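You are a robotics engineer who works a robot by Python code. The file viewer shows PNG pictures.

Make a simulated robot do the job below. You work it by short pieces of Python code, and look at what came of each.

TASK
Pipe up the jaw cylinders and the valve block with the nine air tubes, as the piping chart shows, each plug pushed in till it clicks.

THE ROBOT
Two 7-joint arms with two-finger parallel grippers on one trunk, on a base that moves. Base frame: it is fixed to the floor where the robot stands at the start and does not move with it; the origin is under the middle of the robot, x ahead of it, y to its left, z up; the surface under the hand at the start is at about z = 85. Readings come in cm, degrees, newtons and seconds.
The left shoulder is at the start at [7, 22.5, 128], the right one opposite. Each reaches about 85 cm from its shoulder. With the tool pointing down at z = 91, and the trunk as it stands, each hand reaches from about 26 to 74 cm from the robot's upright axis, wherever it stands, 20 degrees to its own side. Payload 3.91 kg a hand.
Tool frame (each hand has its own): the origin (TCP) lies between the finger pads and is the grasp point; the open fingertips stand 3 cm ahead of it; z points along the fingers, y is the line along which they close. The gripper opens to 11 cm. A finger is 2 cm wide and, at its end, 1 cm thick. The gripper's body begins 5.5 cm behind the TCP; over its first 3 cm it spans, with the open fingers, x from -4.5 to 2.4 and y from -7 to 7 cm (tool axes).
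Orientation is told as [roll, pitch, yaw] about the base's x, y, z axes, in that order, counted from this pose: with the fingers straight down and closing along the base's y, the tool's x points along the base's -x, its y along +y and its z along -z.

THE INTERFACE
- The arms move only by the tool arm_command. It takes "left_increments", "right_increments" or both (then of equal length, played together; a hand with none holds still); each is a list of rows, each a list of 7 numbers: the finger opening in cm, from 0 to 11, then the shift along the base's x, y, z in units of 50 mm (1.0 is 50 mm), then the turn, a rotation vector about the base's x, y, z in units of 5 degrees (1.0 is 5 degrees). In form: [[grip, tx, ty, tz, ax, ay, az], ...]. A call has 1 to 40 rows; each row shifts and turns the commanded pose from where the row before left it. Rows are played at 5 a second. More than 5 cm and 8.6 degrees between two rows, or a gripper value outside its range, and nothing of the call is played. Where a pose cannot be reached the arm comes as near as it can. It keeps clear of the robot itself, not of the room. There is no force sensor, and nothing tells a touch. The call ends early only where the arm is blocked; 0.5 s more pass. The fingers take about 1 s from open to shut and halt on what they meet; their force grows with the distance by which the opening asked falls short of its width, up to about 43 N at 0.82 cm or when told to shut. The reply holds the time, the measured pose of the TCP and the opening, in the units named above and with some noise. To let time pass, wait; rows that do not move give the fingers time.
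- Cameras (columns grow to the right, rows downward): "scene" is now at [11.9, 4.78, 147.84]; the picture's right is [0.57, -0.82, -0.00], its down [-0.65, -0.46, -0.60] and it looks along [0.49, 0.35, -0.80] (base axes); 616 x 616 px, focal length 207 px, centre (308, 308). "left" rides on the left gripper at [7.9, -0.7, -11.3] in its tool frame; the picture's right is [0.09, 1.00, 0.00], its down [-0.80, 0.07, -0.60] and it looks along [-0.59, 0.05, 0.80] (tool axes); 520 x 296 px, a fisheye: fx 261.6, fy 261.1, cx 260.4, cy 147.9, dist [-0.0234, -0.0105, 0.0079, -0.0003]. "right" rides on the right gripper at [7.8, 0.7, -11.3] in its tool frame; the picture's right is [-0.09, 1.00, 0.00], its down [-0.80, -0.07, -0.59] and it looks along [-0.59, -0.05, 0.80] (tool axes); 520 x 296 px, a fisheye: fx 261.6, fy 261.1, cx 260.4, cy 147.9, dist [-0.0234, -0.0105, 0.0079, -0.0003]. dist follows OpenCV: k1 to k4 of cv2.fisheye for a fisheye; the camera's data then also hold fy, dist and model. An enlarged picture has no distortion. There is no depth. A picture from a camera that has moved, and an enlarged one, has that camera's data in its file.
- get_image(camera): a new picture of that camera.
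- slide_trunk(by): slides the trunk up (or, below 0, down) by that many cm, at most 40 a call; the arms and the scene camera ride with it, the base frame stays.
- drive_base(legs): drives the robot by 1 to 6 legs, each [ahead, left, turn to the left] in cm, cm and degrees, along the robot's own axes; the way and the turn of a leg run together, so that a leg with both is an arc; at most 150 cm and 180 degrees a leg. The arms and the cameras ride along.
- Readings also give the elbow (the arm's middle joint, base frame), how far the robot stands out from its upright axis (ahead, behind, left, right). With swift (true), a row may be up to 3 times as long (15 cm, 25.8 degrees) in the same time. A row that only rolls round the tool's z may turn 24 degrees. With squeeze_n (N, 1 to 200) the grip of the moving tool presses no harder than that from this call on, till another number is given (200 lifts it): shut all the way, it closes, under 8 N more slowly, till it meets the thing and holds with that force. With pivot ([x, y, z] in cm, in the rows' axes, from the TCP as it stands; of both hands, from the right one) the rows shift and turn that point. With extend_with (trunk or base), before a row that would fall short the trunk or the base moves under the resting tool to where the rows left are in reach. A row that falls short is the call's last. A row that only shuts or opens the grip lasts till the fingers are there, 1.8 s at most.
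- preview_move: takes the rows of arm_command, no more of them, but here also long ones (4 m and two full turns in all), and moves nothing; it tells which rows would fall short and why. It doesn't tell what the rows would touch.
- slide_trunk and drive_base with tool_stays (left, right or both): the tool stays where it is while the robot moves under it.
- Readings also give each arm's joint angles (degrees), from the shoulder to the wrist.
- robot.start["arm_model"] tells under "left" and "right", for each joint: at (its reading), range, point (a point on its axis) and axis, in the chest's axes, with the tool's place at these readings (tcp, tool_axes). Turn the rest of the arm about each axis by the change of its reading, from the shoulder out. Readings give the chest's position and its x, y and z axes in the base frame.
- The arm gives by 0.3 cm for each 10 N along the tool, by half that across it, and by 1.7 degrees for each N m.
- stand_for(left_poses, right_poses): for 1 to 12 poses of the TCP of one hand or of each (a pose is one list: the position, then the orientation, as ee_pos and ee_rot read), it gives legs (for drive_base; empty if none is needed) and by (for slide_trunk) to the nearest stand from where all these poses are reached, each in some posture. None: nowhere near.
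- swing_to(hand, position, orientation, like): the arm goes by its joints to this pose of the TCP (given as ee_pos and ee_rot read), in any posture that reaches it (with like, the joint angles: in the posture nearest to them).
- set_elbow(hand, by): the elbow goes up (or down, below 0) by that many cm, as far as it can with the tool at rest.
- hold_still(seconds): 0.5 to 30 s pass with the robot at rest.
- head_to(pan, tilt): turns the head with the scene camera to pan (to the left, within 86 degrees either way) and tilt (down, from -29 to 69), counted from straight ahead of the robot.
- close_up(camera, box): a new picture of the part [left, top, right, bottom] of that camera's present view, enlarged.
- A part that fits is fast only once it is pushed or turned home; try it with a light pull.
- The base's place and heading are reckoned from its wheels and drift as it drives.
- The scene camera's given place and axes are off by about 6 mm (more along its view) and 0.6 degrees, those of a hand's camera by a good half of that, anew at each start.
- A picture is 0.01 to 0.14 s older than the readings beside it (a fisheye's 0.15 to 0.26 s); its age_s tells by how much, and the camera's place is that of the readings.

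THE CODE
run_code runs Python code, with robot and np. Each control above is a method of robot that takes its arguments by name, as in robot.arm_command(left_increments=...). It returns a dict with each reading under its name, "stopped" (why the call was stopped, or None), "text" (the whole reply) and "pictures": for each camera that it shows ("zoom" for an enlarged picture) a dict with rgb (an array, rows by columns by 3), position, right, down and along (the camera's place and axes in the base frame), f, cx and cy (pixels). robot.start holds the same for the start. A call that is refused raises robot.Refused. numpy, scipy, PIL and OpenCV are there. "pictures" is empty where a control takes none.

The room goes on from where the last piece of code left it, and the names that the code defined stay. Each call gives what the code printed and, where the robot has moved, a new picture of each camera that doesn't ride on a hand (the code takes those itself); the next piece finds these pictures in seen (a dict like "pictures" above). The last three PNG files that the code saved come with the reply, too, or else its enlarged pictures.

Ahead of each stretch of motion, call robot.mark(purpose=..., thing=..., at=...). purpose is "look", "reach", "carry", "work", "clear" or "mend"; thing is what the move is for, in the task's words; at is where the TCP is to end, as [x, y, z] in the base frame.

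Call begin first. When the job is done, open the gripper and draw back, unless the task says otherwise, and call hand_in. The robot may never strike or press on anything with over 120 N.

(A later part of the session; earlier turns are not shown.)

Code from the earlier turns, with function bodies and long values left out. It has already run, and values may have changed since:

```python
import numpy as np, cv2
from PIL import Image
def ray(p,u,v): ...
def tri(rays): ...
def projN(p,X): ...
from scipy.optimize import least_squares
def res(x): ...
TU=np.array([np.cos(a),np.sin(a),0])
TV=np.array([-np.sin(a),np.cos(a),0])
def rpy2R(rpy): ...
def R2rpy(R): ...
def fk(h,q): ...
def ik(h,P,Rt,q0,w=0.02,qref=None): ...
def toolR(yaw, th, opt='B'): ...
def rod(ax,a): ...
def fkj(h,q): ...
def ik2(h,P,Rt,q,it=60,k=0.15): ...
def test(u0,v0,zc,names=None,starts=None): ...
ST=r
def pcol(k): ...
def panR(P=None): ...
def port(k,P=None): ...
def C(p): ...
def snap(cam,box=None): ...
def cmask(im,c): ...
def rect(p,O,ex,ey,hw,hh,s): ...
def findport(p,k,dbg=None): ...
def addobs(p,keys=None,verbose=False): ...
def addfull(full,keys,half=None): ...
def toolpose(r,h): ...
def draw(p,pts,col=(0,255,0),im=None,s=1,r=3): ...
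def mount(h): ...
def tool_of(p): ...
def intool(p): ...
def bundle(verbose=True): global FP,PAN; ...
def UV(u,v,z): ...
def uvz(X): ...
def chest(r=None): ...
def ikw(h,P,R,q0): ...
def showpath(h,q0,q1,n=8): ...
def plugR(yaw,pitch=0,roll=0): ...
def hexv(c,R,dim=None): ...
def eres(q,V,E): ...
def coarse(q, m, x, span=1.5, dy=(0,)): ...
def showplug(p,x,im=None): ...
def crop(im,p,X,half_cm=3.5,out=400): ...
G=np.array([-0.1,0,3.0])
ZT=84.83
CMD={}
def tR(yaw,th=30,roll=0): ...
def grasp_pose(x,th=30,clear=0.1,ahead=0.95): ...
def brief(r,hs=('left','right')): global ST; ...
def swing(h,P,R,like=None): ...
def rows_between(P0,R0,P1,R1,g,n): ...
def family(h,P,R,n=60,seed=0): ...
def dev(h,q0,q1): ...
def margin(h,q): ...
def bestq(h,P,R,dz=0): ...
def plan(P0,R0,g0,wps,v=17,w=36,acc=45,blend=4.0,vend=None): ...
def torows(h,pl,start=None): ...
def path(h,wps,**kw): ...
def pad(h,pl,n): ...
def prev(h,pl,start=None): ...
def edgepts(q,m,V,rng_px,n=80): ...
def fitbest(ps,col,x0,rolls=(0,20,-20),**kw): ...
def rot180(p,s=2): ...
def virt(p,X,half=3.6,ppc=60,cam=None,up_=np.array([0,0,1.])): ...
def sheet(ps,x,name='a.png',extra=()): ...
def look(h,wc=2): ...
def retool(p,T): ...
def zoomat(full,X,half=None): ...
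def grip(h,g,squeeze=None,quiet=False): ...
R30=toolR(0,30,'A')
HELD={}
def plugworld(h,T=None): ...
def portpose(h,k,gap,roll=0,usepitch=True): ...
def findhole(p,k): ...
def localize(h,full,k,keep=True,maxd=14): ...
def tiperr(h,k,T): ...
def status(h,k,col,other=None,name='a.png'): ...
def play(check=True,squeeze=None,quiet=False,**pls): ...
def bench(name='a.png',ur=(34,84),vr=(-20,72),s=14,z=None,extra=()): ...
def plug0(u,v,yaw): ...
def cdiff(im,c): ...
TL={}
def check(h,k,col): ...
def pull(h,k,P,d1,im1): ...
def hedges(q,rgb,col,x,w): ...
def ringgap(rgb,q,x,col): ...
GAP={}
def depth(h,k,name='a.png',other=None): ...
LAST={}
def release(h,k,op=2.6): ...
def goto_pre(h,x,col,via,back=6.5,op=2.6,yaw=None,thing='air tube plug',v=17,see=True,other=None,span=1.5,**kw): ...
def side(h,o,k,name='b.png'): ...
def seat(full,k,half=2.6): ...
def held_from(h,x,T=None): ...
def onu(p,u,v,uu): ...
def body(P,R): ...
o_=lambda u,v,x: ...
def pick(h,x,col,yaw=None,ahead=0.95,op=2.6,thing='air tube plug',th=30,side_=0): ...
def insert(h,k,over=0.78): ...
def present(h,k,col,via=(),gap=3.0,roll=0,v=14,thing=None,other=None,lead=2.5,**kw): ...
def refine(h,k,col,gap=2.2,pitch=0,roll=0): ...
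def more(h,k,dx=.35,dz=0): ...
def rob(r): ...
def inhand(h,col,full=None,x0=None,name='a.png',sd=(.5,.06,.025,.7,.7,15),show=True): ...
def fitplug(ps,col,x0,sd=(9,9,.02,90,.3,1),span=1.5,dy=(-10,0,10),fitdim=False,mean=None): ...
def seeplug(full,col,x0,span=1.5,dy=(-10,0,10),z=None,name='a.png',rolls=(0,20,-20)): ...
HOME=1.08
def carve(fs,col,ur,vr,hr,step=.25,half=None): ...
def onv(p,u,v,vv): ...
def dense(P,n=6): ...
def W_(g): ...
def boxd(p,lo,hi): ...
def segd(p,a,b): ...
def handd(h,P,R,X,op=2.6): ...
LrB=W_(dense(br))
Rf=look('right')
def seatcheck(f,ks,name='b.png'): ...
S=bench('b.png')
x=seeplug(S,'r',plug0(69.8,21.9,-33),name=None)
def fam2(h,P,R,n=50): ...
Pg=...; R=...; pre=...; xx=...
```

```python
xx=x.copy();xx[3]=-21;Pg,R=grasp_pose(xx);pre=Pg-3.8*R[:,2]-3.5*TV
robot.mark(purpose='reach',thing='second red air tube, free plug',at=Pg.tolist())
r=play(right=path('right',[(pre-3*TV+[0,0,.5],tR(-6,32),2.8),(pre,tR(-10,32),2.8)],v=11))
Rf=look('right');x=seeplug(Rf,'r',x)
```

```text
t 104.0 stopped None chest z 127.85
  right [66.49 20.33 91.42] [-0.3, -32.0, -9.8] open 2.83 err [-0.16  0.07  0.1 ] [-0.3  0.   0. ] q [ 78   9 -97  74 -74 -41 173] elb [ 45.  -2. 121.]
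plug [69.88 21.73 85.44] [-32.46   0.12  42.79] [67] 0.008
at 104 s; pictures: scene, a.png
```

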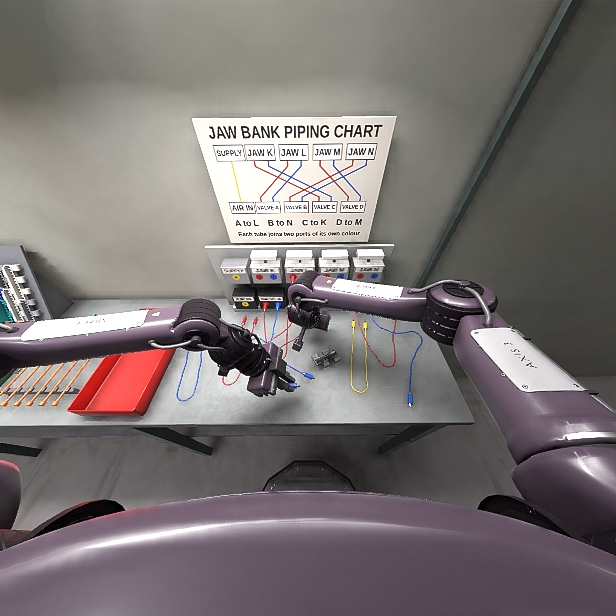

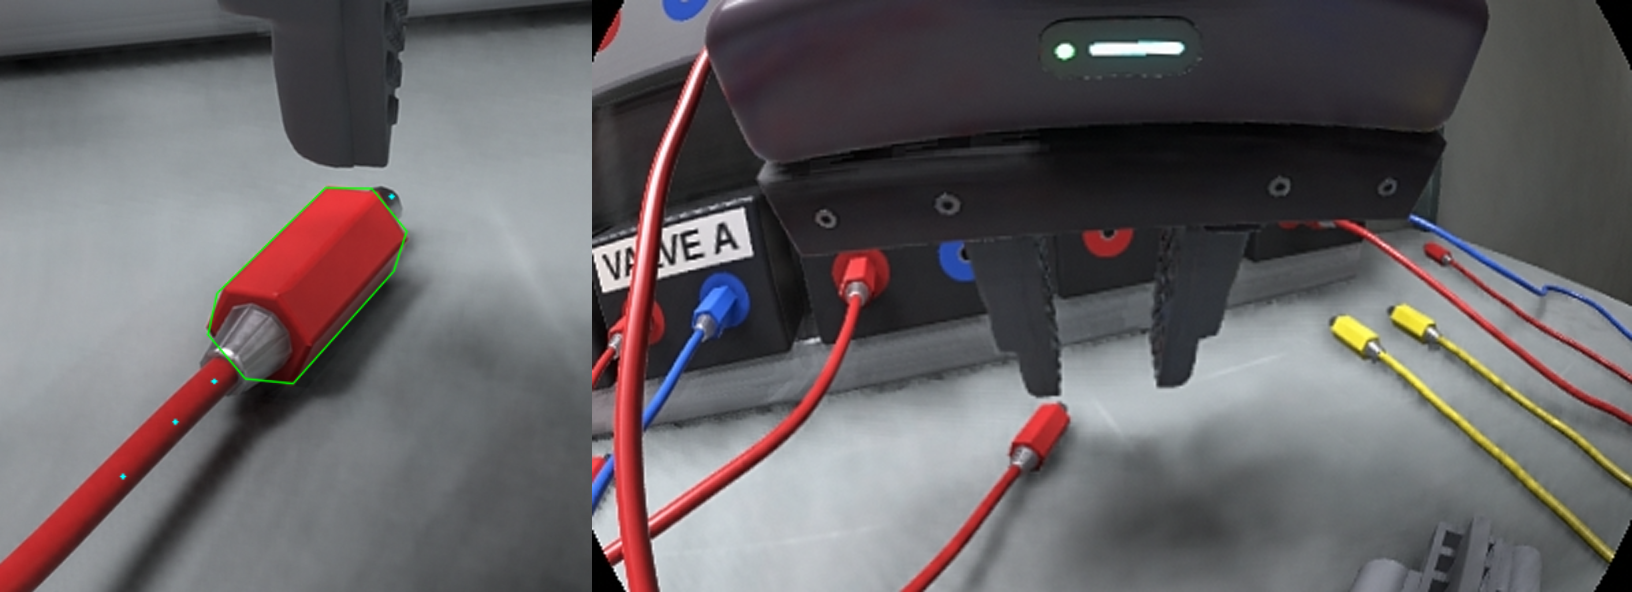

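```python
Lf=look('left');X=x[:3]
vs=[virt(zoomat(Rf,X,60),X,3.6,60),virt(zoomat(Lf,X,30),X,3.6,60)]
x0=x.copy();x0[5]=-15
xf,n,e=fitbest(vs,'r',x0,rolls=(0,),sd=(2,2,1,30,10,40),span=0);print(uvz(xf[:3]),xf[3:6],n,e);sheet(vs,xf)
for yw in(-23,-20):
    xx=xf.copy();xx[3]=yw;Pg,R=grasp_pose(xx)
    print(yw,prev('right',path('right',[(Pg-2.4*R[:,2],R,2.8),(Pg,R,2.8)],v=7,w=15))[0])
```

```text
[69.16 21.89 85.99] [-28.54  -4.97 -10.02] [66, 50] 0.011
-23 every row is in reach
-20 every row is in reach
at 104 s; pictures: scene, a.png
```

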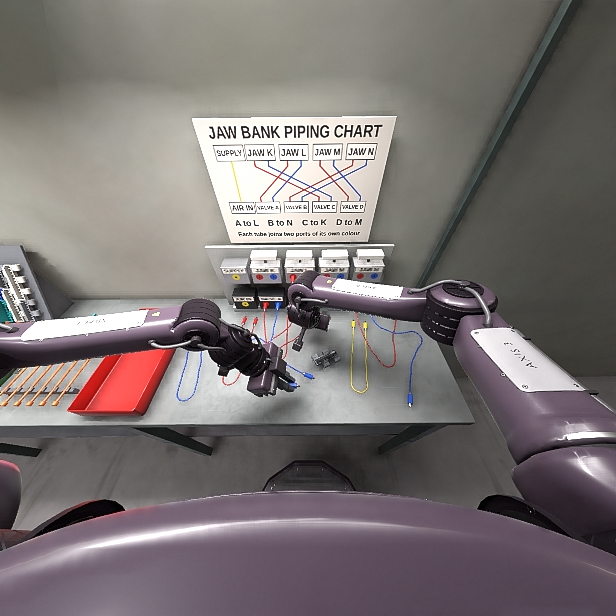

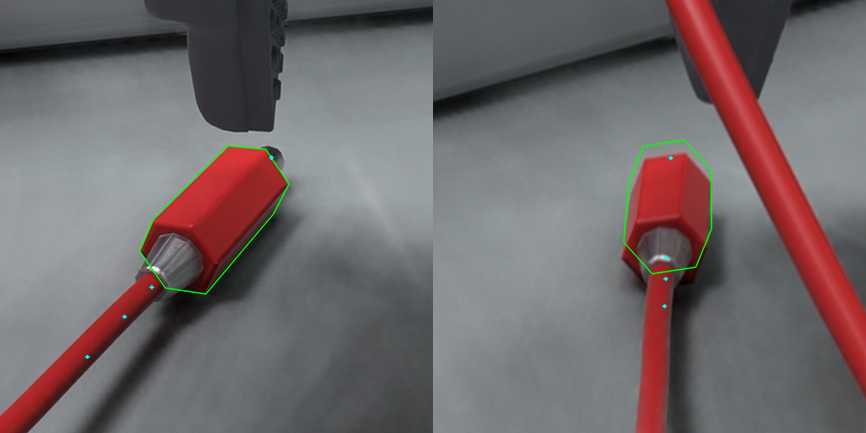

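```python
x=np.array([*UV(69.6,21.85,85.6),-31,-7,-12]);xx=x.copy();xx[3]=-23;Pg,R=grasp_pose(xx)
r=play(right=path('right',[(Pg-2.4*R[:,2],R,2.8),(Pg,R,2.8)],v=7,w=15,vend=(3,.6),blend=1))
Rf=look('right',wc=0);v_=virt(zoomat(Rf,x[:3],60),x[:3],3.6,60)
xs,n,e=fitbest([v_],'r',x,rolls=(0,),sd=(2,2,.08,30,6,40),span=.7,dy=(0,));print(uvz(xs[:3]),xs[3:6],n,e);sheet([v_],xs,'b.png',[rot180(Rf)])
x0=held_from('right',xs,Rf['tool']);print(x0[:3]-R30@G,x0[3:])
```

```text
t 105.8 stopped None chest z 127.95
  right [68.14 22.8  88.06] [-0.3, -29.8, -22.6] open 2.83 err [-0.14  0.09  0.03] [-0.2  0.3  0.3] q [ 64  -2 -77  51 -75 -58 165] elb [ 43.   4. 115.]
[69.28 22.01 85.56] [-29.92  -4.8  -16.47] [66] 0.013
[-0.24 -0.07 -0.02] [ -7.03  -4.7  -16.23]
at 106 s; pictures: scene, b.png
```

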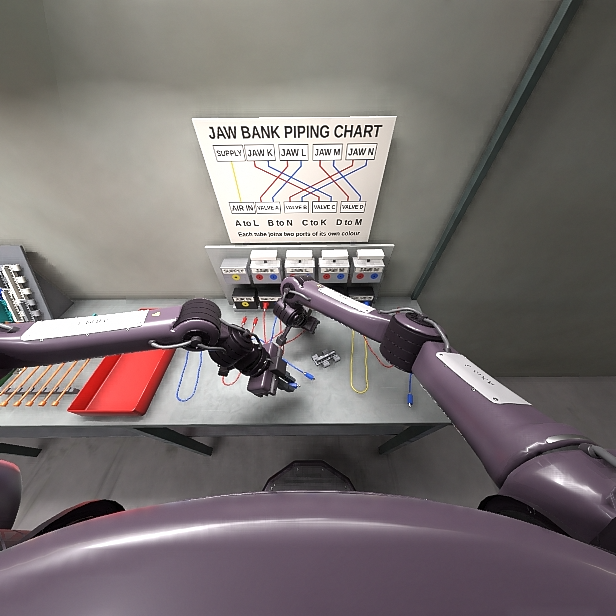

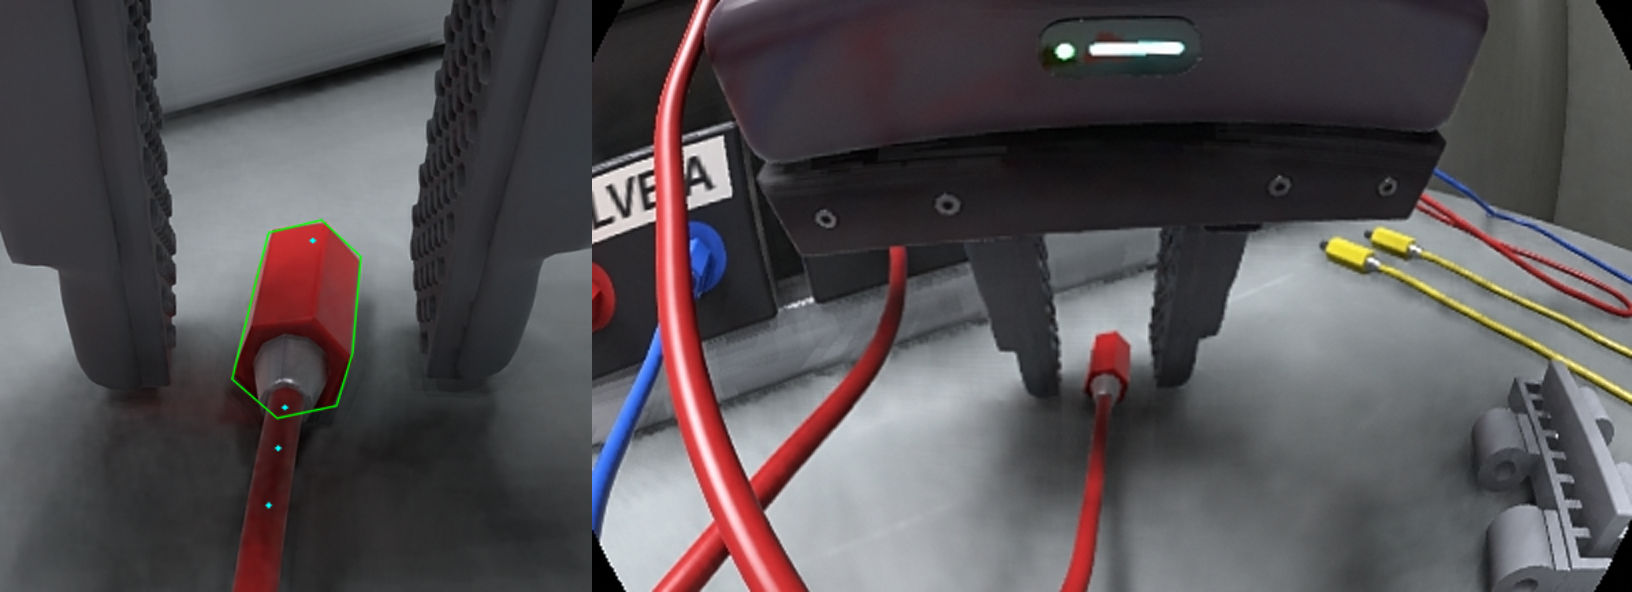

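```python
def inhand2(h,col,full=None,x0=None,name='a.png',sd=(.5,.06,.04,.7,4,15)):
    """as inhand, with the rear top edge too (its bevel bias taken off), so the pitch is measured"""
    full=full or look(h);t,R=full['tool'];mu=np.array(x0[:6],float);sd=np.array(sd)
    z=zoomat(full,t+R@R30.T@mu[:3],50);z=retool(dict(z),(np.zeros(3),R30));q=virt(z,mu[:3],2.4,90);best=None
    for dx in(0,-.3,.3):
      for dp in(0,-4,4):
        x=mu.copy();x[0]+=dx;x[4]+=dp
        for w in(.25,.18,.12,.08):
            E=hedges(q,q['rgb'],col,x,w);V=hexv(x[:3],plugR(*x[3:]))
            E=[(a,b,P-[0,4.0]) if a<6 and (V[a]+V[b])[2]/2-x[2]>.4 else (a,b,P) for a,b,P in E]
            s=least_squares(lambda x:np.r_[rob(eres(q,hexv(x[:3],plugR(*x[3:])),E)/.025)*.6,(x-mu)/sd],x,x_scale=[1,1,1,30,30,30]);x=s.x
        good=(np.abs(s.fun[:len(E)])<.65).sum()
        if best is None or good>best[0]:best=(good,x,len(E),E)
    x=best[1];print('in hand (free pitch)',(x[:3]-R30@G).round(2),x[3:6].round(1),best[0],'of',best[2])
    im=showplug(q,x);uv=projN(q,hexv(x[:3],plugR(*x[3:]))[:6]);cv2.polylines(im,[(uv*16).astype(np.int32)],True,(0,255,0),1,cv2.LINE_AA,4)
    if name:Image.fromarray(np.hstack([cv2.resize(im,(592,592)),rot180(full)])).save(name)
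    return x
P0,R0_=CMD['right'];d=R0_@R30.T@[1,0,0]
r=play(check=False,right=[(P0-.22*d,R0_,2.0),(P0-.22*d,R0_,0)])
x0[0]+=.22;x0[1]=0;x0[3]=0;x0[5]=0;xh=inhand2('right','r',x0=x0,name='c.png');HELD['right']=xh
print('left for reference');_=inhand2('left','b',x0=HELD['left'],name=None)
```

```text
t 106.6 stopped None chest z 127.97
  right [67.98 22.78 88.15] [-0.2, -29.8, -22.6] open 1.23 err [-0.11 -0.05  0.12] [-0.1  0.3  0.3] q [ 63  -2 -75  52 -75 -60 164] elb [ 42.   3. 115.]
in hand (free pitch) [ 0.33 -0.01 -0.01] [  0.2  -3.  -11.6] 48 of 48
left for reference
in hand (free pitch) [ 0.15 -0.   -0.08] [ 0.1 -1.8  0.3] 43 of 52
at 107 s; pictures: scene, c.png
```

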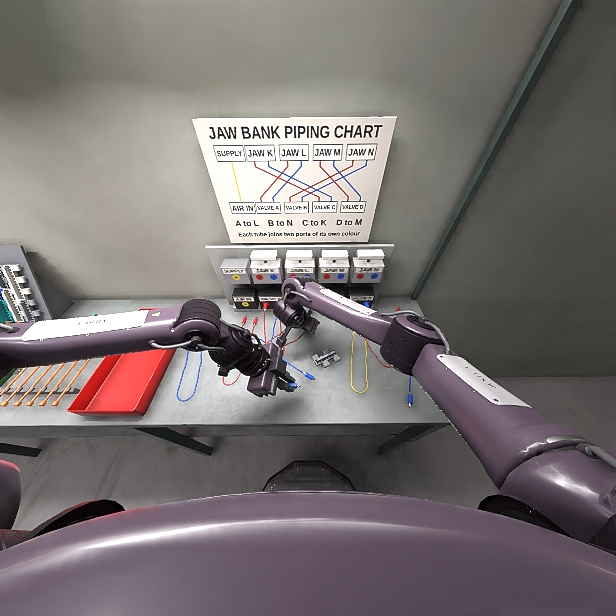

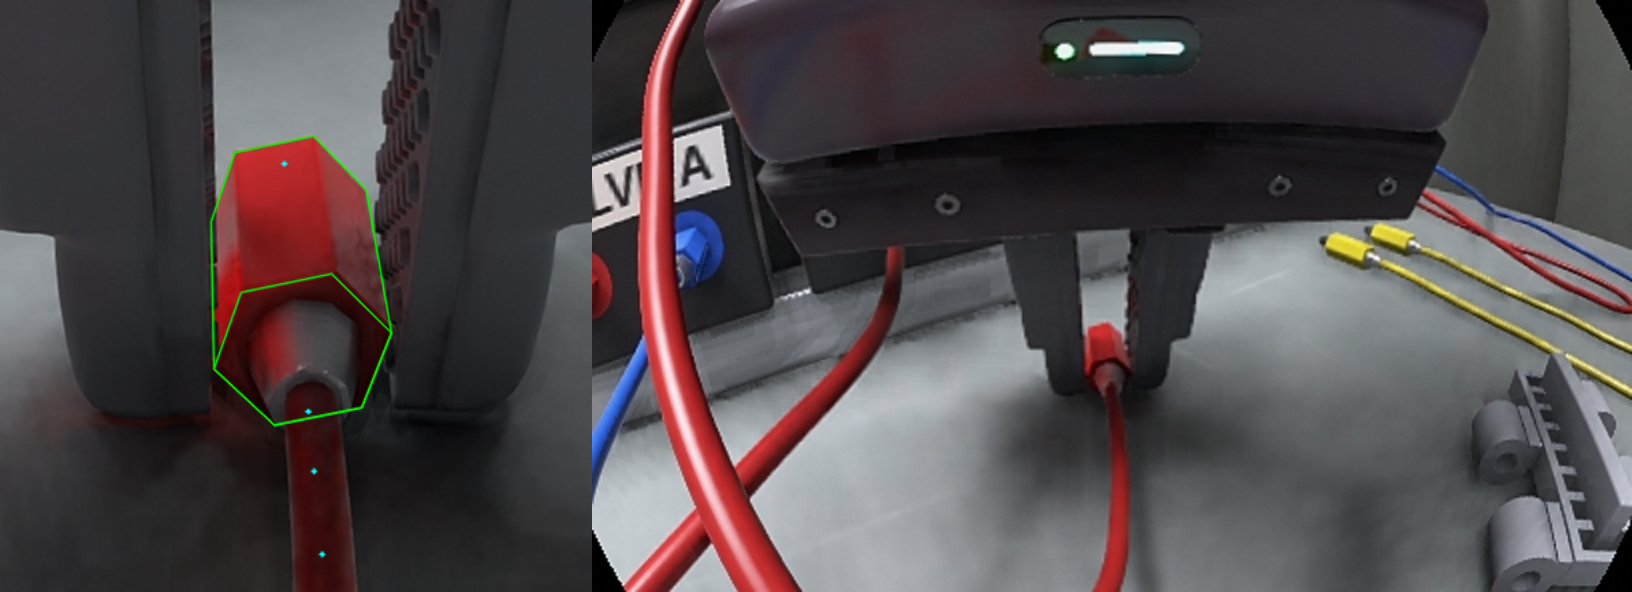

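```python
HELD['right']=np.array([*(R30@G+[.37,-.01,-.05]),0,-2.4,-11.6])
def present(h,k,col,via=(),gap=3.0,roll=0,v=14,thing=None,other=None,lead=2.5,**kw):
    P,R=portpose(h,k,gap,roll,usepitch=abs(HELD[h][4])>1.5);robot.mark(purpose='carry',thing=thing or 'air tube plug to '+k,at=P.tolist())
    play(**{h:path(h,list(via)+[(P-lead*panR()[:,0],R,0),(P,R,0)],v=v,**kw)},**(other or {}))
    return check(h,k,col)
P0,R0_=CMD['right']
xn=present('right','Nr','r',via=[(P0+[0,0,1.8]-4*TV-.5*TU,tR(-12,31),0),(UV(64.5,12,97),tR(6,32),0),(UV(64,6.5,105),tR(9.5,32),0)],v=13)
S=bench('b.png')
```

```text
t 110.2 stopped None chest z 128.3
  right [ 68.96   5.5  106.32] [0.0, -32.5, 9.8] open 1.23 err [-0.12  0.09 -0.15] [0.  0.  0.3] q [ 88  44 -85  98 -73 -27 140] elb [ 39. -19. 128.]
in hand [ 0.35 -0.03 -0.05] [  0.7  -2.2 -10.7] 34 of 34
ports ['Dr', 'Db', 'Mr', 'Mb', 'Nr', 'Nb'] shift [-0.1   0.04 -0.05] [-0.07 -0.    0.03] res 0.4
tip-port [-2.11  0.07 -0.11] angles [0.17 0.03]
at 110 s; pictures: scene, a.png, b.png
```

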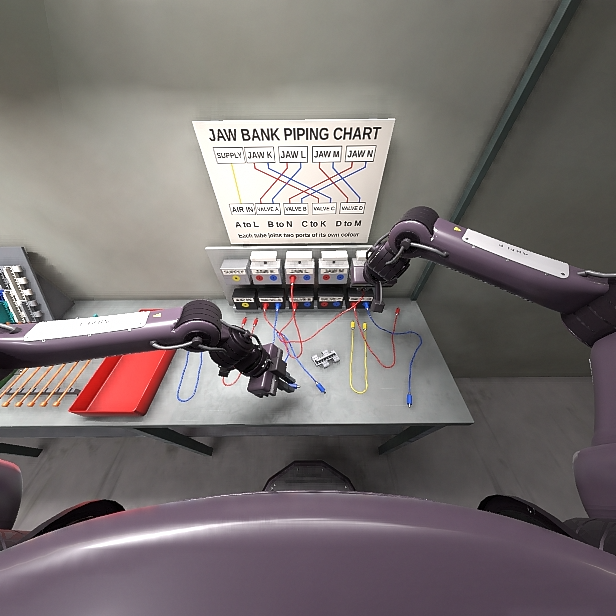

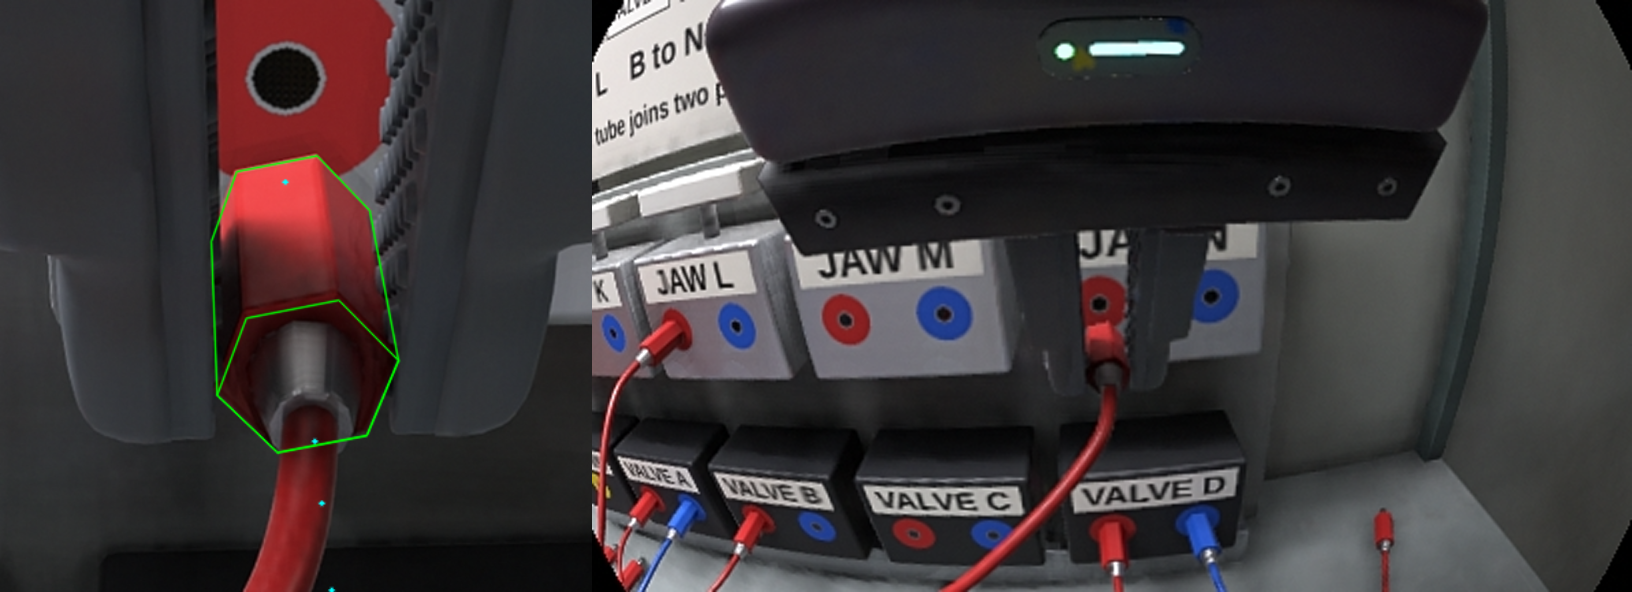

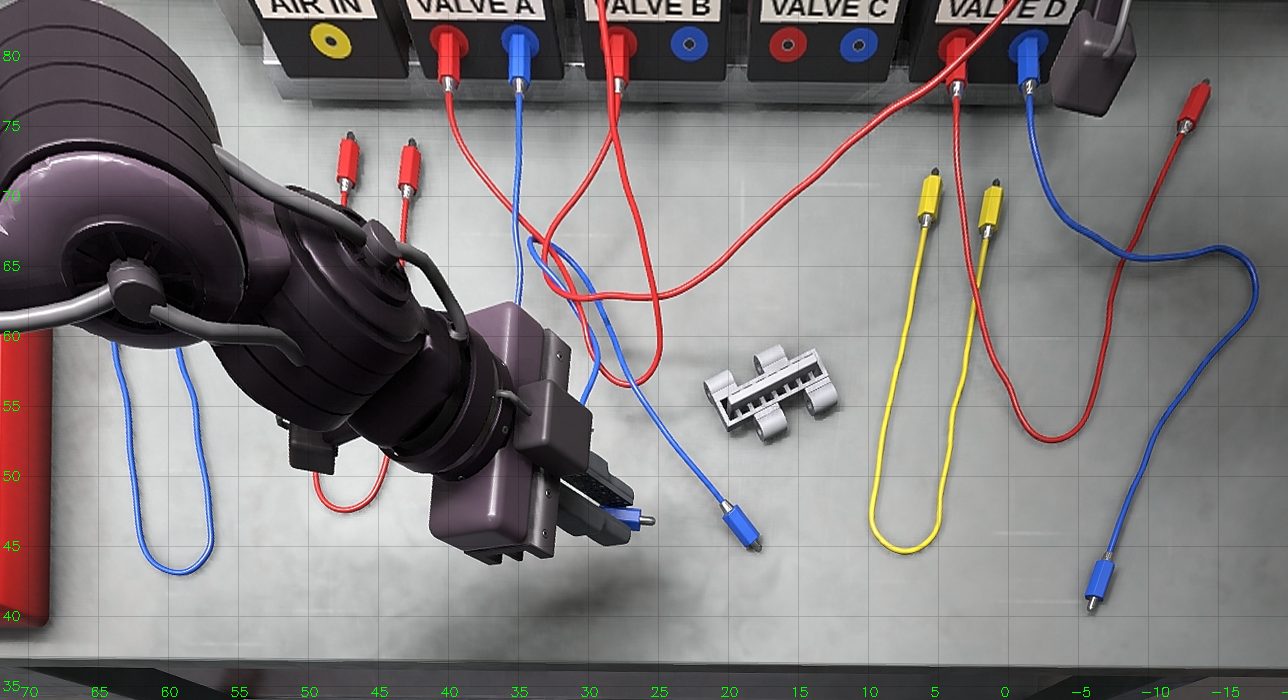

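```python
S=snap('scene');Lf=look('left');X=UV(62,29,87)
va=virt(zoomat(S,X,34),X,10,38);vb=virt(zoomat(Lf,X,110),X,10,38)
Image.fromarray(np.hstack([va['rgb'],vb['rgb']])).save('a.png');Image.fromarray(rot180(Lf,3)).save('b.png')
```

```text
at 110 s; pictures: a.png, b.png
```

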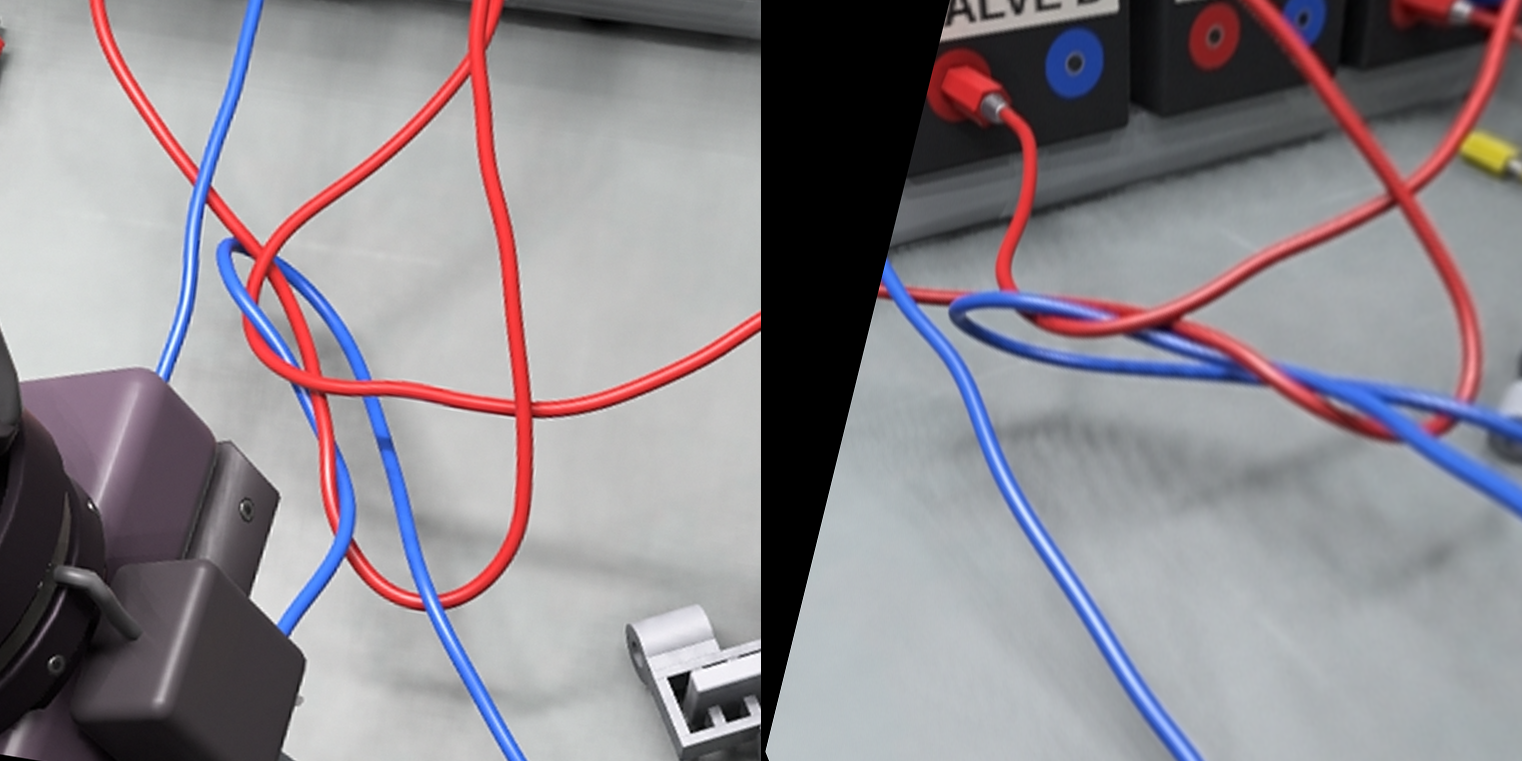

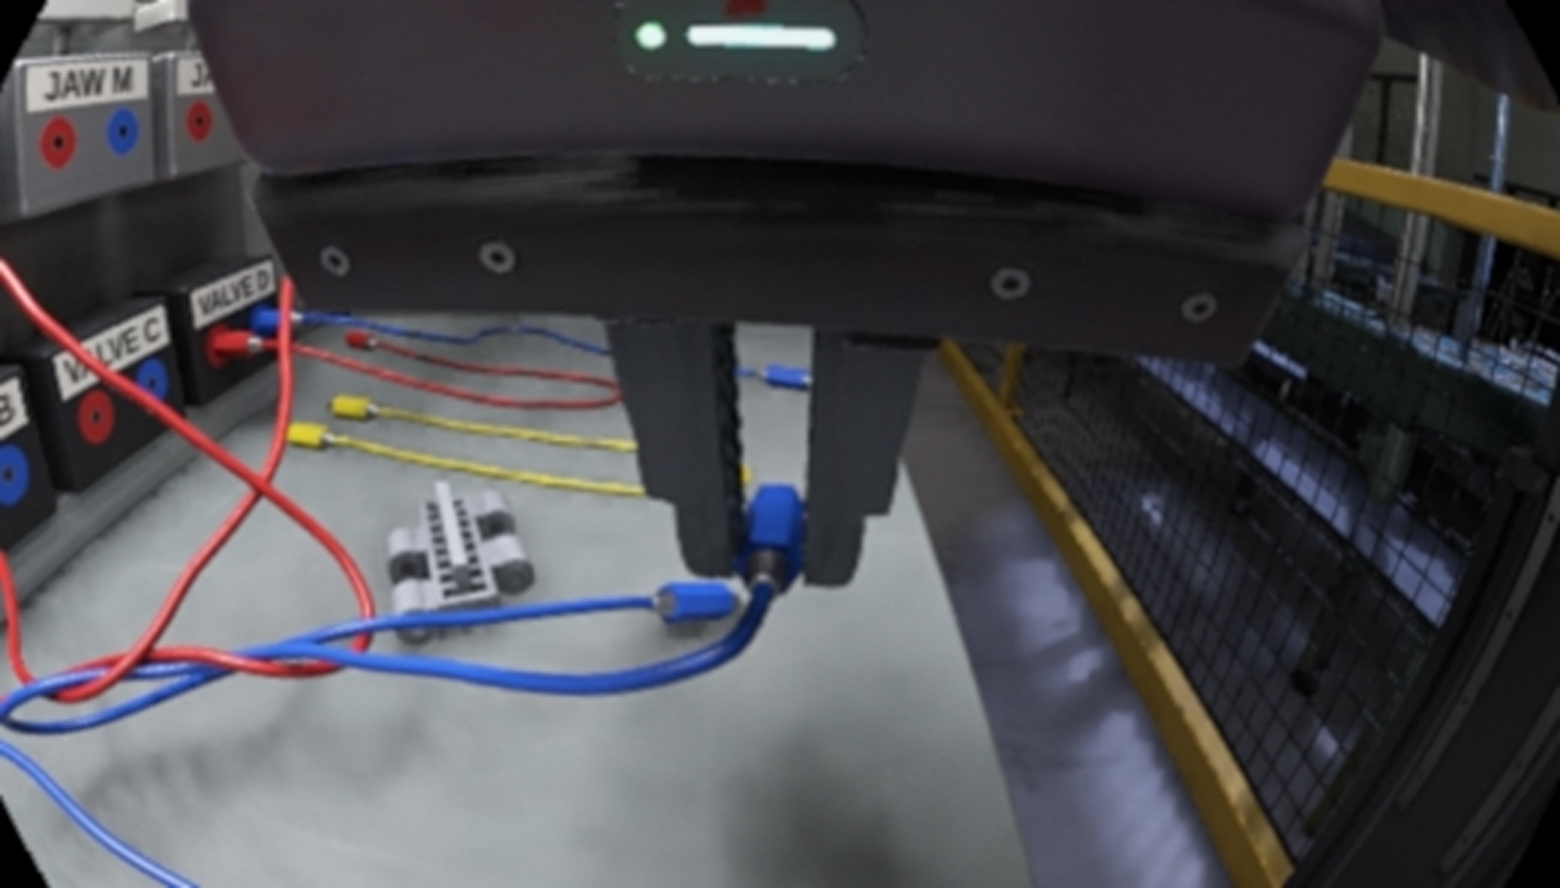

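```python
def insert(h,k,over=0.9):
    d,ang=tiperr(h,k,TL[h]);Rp=panR();P0,R0_=CMD[h];ax=Rp[:,0];Pf=P0-Rp@d
    robot.mark(purpose='work',thing='push plug into '+k,at=(Pf+HOME*ax).tolist())
    pl=path(h,[(Pf-.6*ax,R0_,0),(Pf+(HOME+over)*ax,R0_,0)],v=3.0,blend=.3)
    play(quiet=True,**{h:pl+[pl[-1]]*2})
    d1,im1=depth(h,k,name=None);LAST[h]=(Pf,d1,im1)
    if d1[0]<HOME-.2 or GAP[h][0]>49.7:Image.fromarray(im1).save('a.png');print('NOT SURE IT IS HOME');return False
    return pull(h,k,Pf+(d1[0]-.3)*ax,d1,im1)
ok=insert('right','Nr')
```

```text
ports ['Db', 'Mr', 'Mb', 'Nb'] shift [-0.26  0.03  0.  ] [-0.02  0.04 -0.  ] res 0.3
tip-port [ 1.15  0.02 -0.07] angles [ 0.1 -0.8] give [ 0.91 -0.1   0.12] ring gap px, slip px (np.float64(48.6), np.float64(2.8))
ports ['Mr', 'Mb', 'Nb'] shift [-0.01  0.12 -0.09] [-0.06  0.    0.05] res 0.3
tip-port [ 1.27  0.01 -0.06] angles [-0.02  0.34] give [-0.3  -0.08  0.2 ] ring gap px, slip px (np.float64(46.6), np.float64(3.4))
HOLDS
at 113 s; pictures: scene, a.png
```

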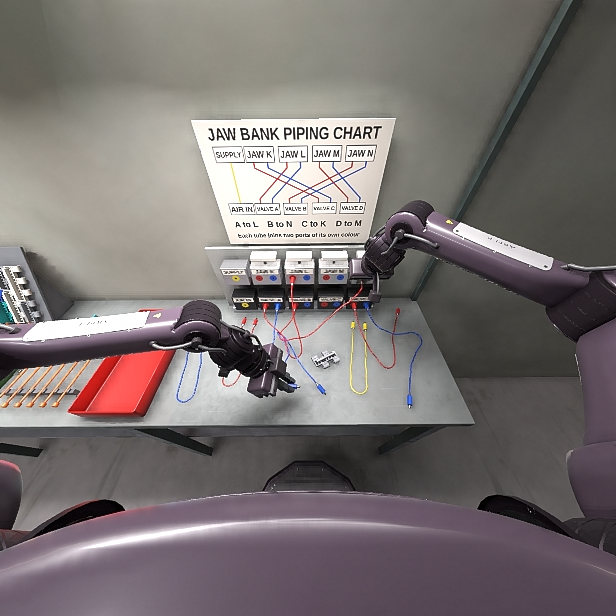

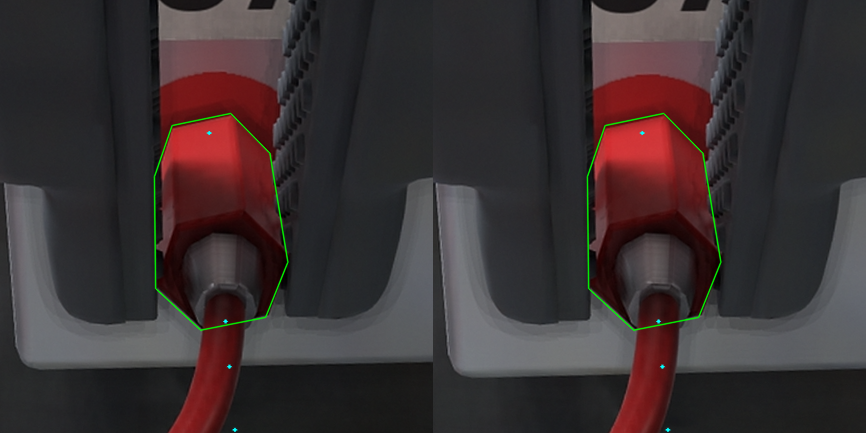

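```python
foot=UV(58,26,ZT+4)
for (u,v,h_,yw,th) in((40,0,15,-100,40),(38,-5,20,-100,50),(38,-10,22,-100,55),(38,-14,25,-95,60),(40,-16,25,-85,65),(36,-8,30,-100,60)):
    P=UV(u,v,ZT+h_);R=tR(yw,th);mid=UV(41,14,ZT+(h_+11)/2)
    pl=path('left',[(mid,tR((yw-85)/2,(th+30)/2),0),(P,R,0)],v=20);tail=P+R@G-2.1*(R@R30.T)[:,0]
    q,e,Pp=ikw('left',P,R,np.array(ST['left_joint angles']));c,A=chest()
    print((u,v,h_,yw,th),round(np.linalg.norm(tail-foot),1),prev('left',pl)[0][:140],q.round(0),round(e,1),uvz(c+A@Pp[3]).round(0),uvz(c+A@Pp[5]).round(0))
```

```text
(40, 0, 15, -100, 40) 32.7 every row is in reach [ 76.   2. -91.  94. -51.   0.  68.] 0.0 [ 45.  45. 121.] [ 44.  11. 114.]
(38, -5, 20, -100, 50) 39.6 every row is in reach [ 75.  -2. -88.  93. -46.   1.  70.] 0.0 [ 45.  43. 121.] [ 43.   9. 117.]
(38, -10, 22, -100, 55) 44.6 every row is in reach [ 75.  -9. -87.  85. -42.   4.  68.] 0.0 [ 45.  39. 121.] [ 43.   5. 118.]
(38, -14, 25, -95, 60) 49.2 every row is in reach [ 75. -13. -86.  82. -37.   0.  72.] 0.0 [ 44.  37. 121.] [ 42.   2. 119.]
(40, -16, 25, -85, 65) 50.3 every row is in reach [ 69. -14. -85.  81. -30. -10.  70.] 0.0 [ 43.  36. 118.] [ 42.   1. 118.]
(36, -8, 30, -100, 60) 47.5 every row is in reach [ 82.  -3. -83.  97. -39.   5.  79.] 0.0 [ 46.  42. 124.] [ 42.   7. 124.]
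at 113 s; pictures: scene
```

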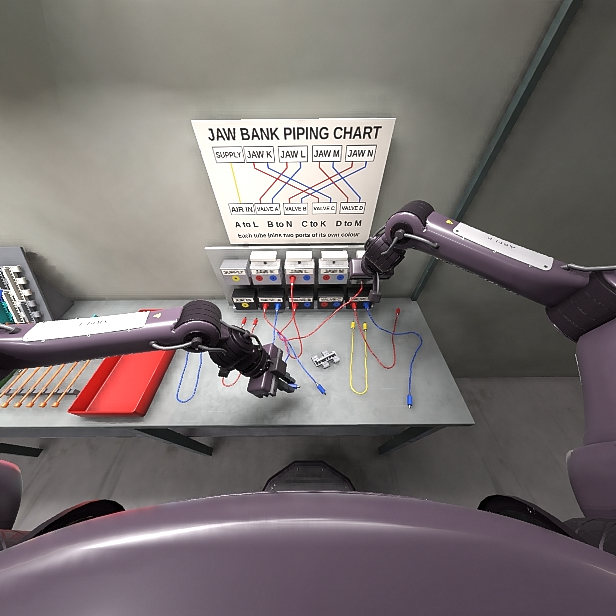

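```python
w=release('right','Nr')
r=play(right=path('right',[w,(UV(63,-1,110),tR(25),2.6),(UV(62,-9,104),tR(68),2.6)],v=16))
P=UV(40,0,ZT+15);robot.mark(purpose='mend',thing='draw the woven blue air tube out of the red loops',at=P.tolist())
r=play(left=path('left',[(UV(41.5,17,ZT+12.5),tR(-97,35),0),(P,tR(-100,40),0)],v=10))
def knot(X=UV(60,27,88),half=13):
    S=snap('scene');Rf=look('right')
    va=virt(zoomat(S,X,44),X,half,380/half);vb=virt(zoomat(Rf,X,75),X,half,380/half)
    Image.fromarray(np.hstack([va['rgb'],vb['rgb']])).save('a.png');return S,Rf
S,Rf=knot()
```

```text
t 118.2 stopped None chest z 127.86
  right [ 61.67  -8.9  103.99] [-0.1, -29.9, 68.0] open 2.6 err [-0.33  0.1  -0.01] [-0.1 -0.  -0. ] q [ 88  73 -88  96 -64  16  58] elb [ 26. -27. 127.]
t 121.7 stopped None chest z 128.23
  left [39.86  0.15 99.83] [-0.2, -39.4, -99.6] open 1.21 err [-0.14  0.15  0.  ] [0.6 0.  0.3] q [ 80   2 -95  95 -48   2  71] elb [ 45.  45. 123.]
at 123 s; pictures: scene, a.png
```

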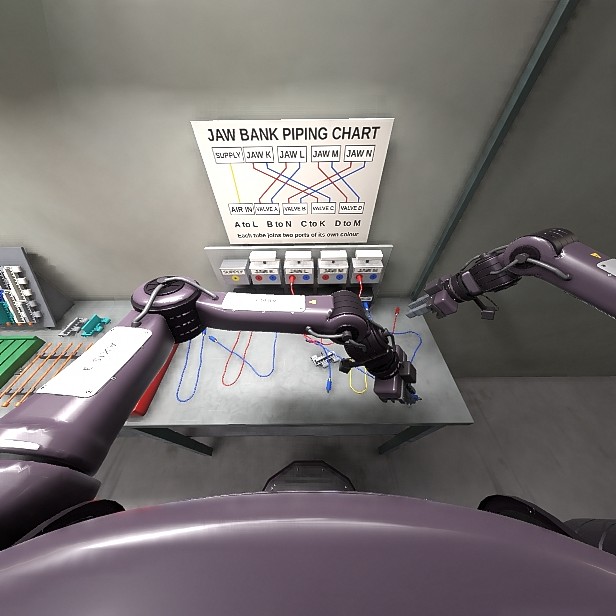

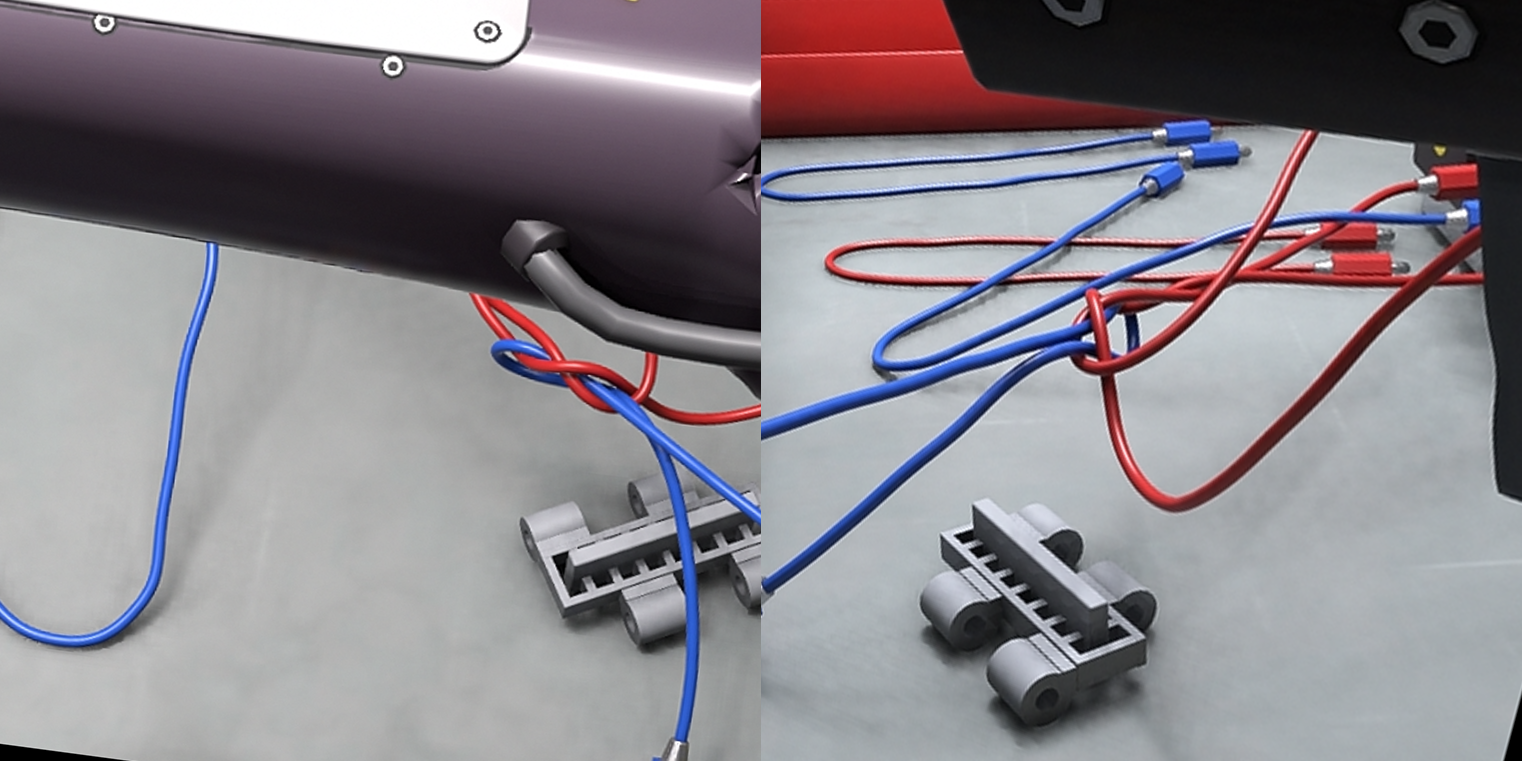

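```python
Xk,e=tri([ray(virt(zoomat(S,UV(60,27,88),44),UV(60,27,88),13,380/13),570,370),ray(virt(zoomat(Rf,UV(60,27,88),75),UV(60,27,88),13,380/13),1100-761,320)]);print(uvz(Xk),e)
va=virt(zoomat(S,Xk,20),Xk,5,75);vb=virt(zoomat(Rf,Xk,34),Xk,5,75)
Image.fromarray(np.hstack([va['rgb'],vb['rgb']])).save('a.png');Image.fromarray(rot180(Rf,3)).save('b.png')
```

```text
[58.06 20.73 92.94] [0.02, 0.02]
at 124 s; pictures: a.png, b.png
```

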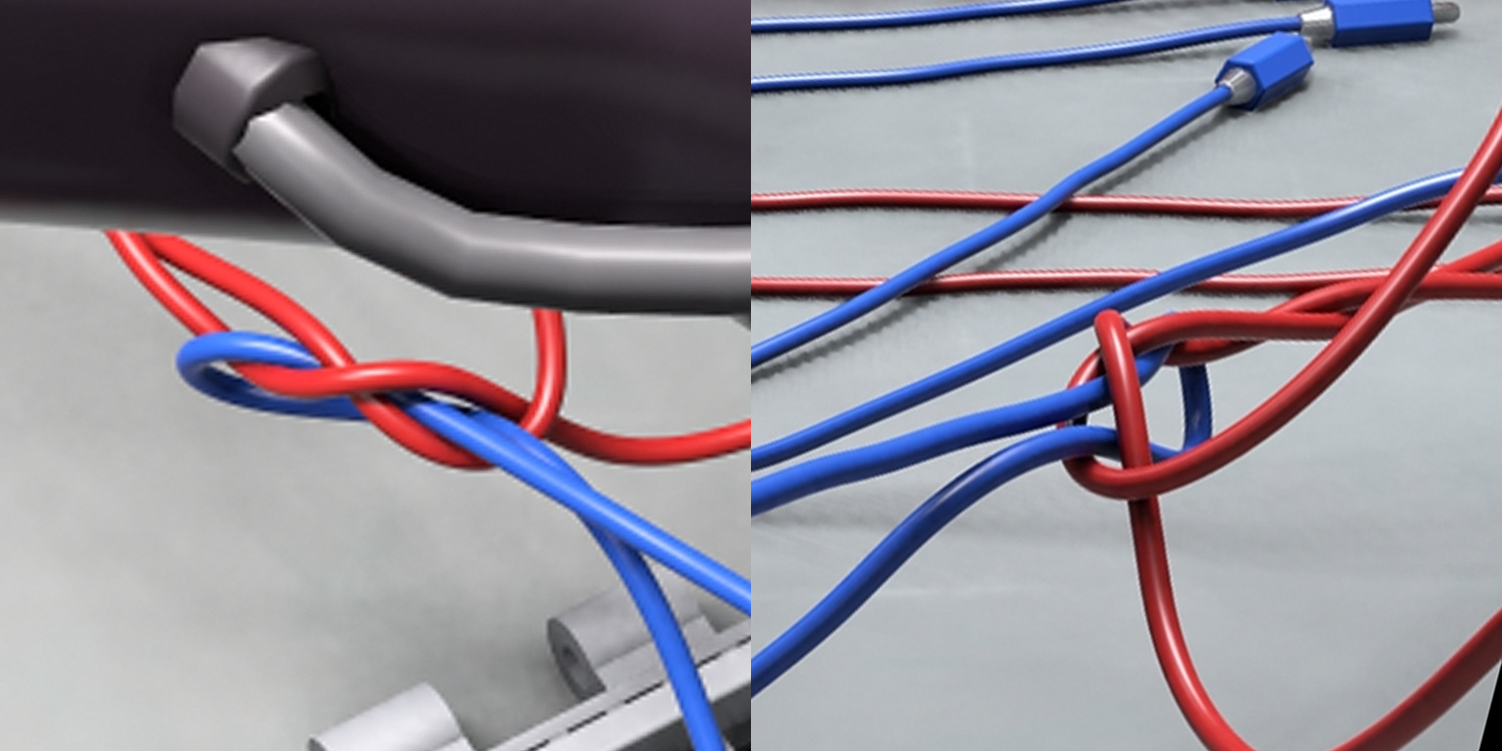

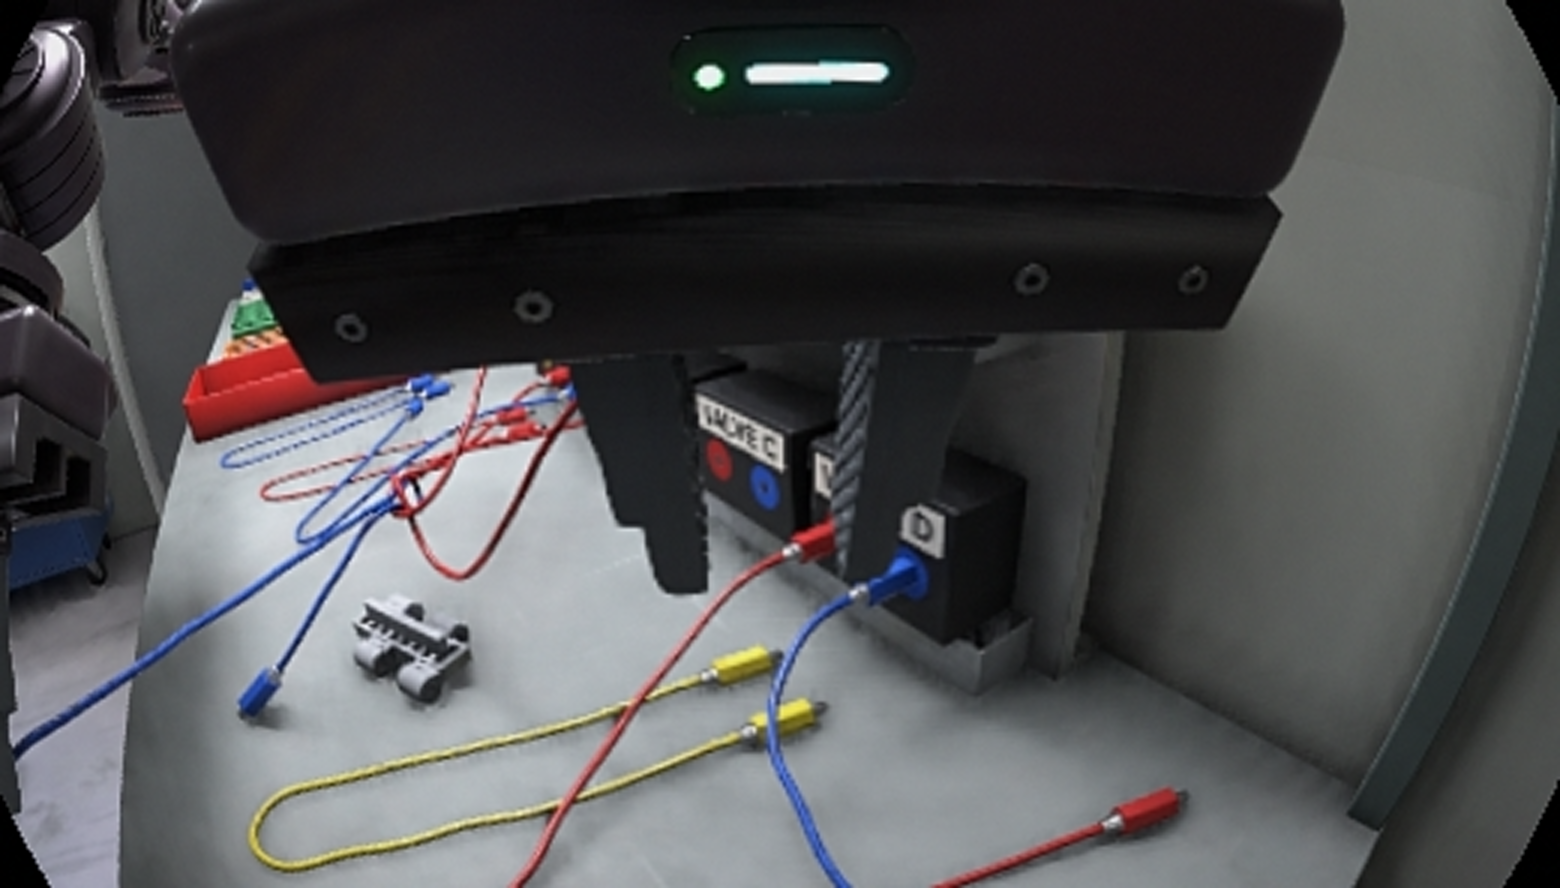

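```python
P=UV(43,-9,ZT+17)
r=play(left=path('left',[(P,tR(-92,48),0)],v=5))
def knot2(Xk):
    S=snap('scene');Rf=look('right')
    va=virt(zoomat(S,Xk,36),Xk,9,42);vb=virt(zoomat(Rf,Xk,64),Xk,9,42)
    Image.fromarray(np.hstack([va['rgb'],vb['rgb']])).save('a.png');Image.fromarray(rot180(Rf,2)).save('b.png');return S,Rf
S,Rf=knot2(UV(58,18,91))
```

```text
t 126.0 stopped None chest z 127.8
  left [ 43.09  -8.92 101.73] [-0.2, -47.3, -91.7] open 1.21 err [ 0.09  0.08 -0.1 ] [0.7 0.1 0.2] q [ 78  -9 -93  79 -41   2  73] elb [ 44.  39. 122.]
at 126 s; pictures: scene, a.png, b.png
```

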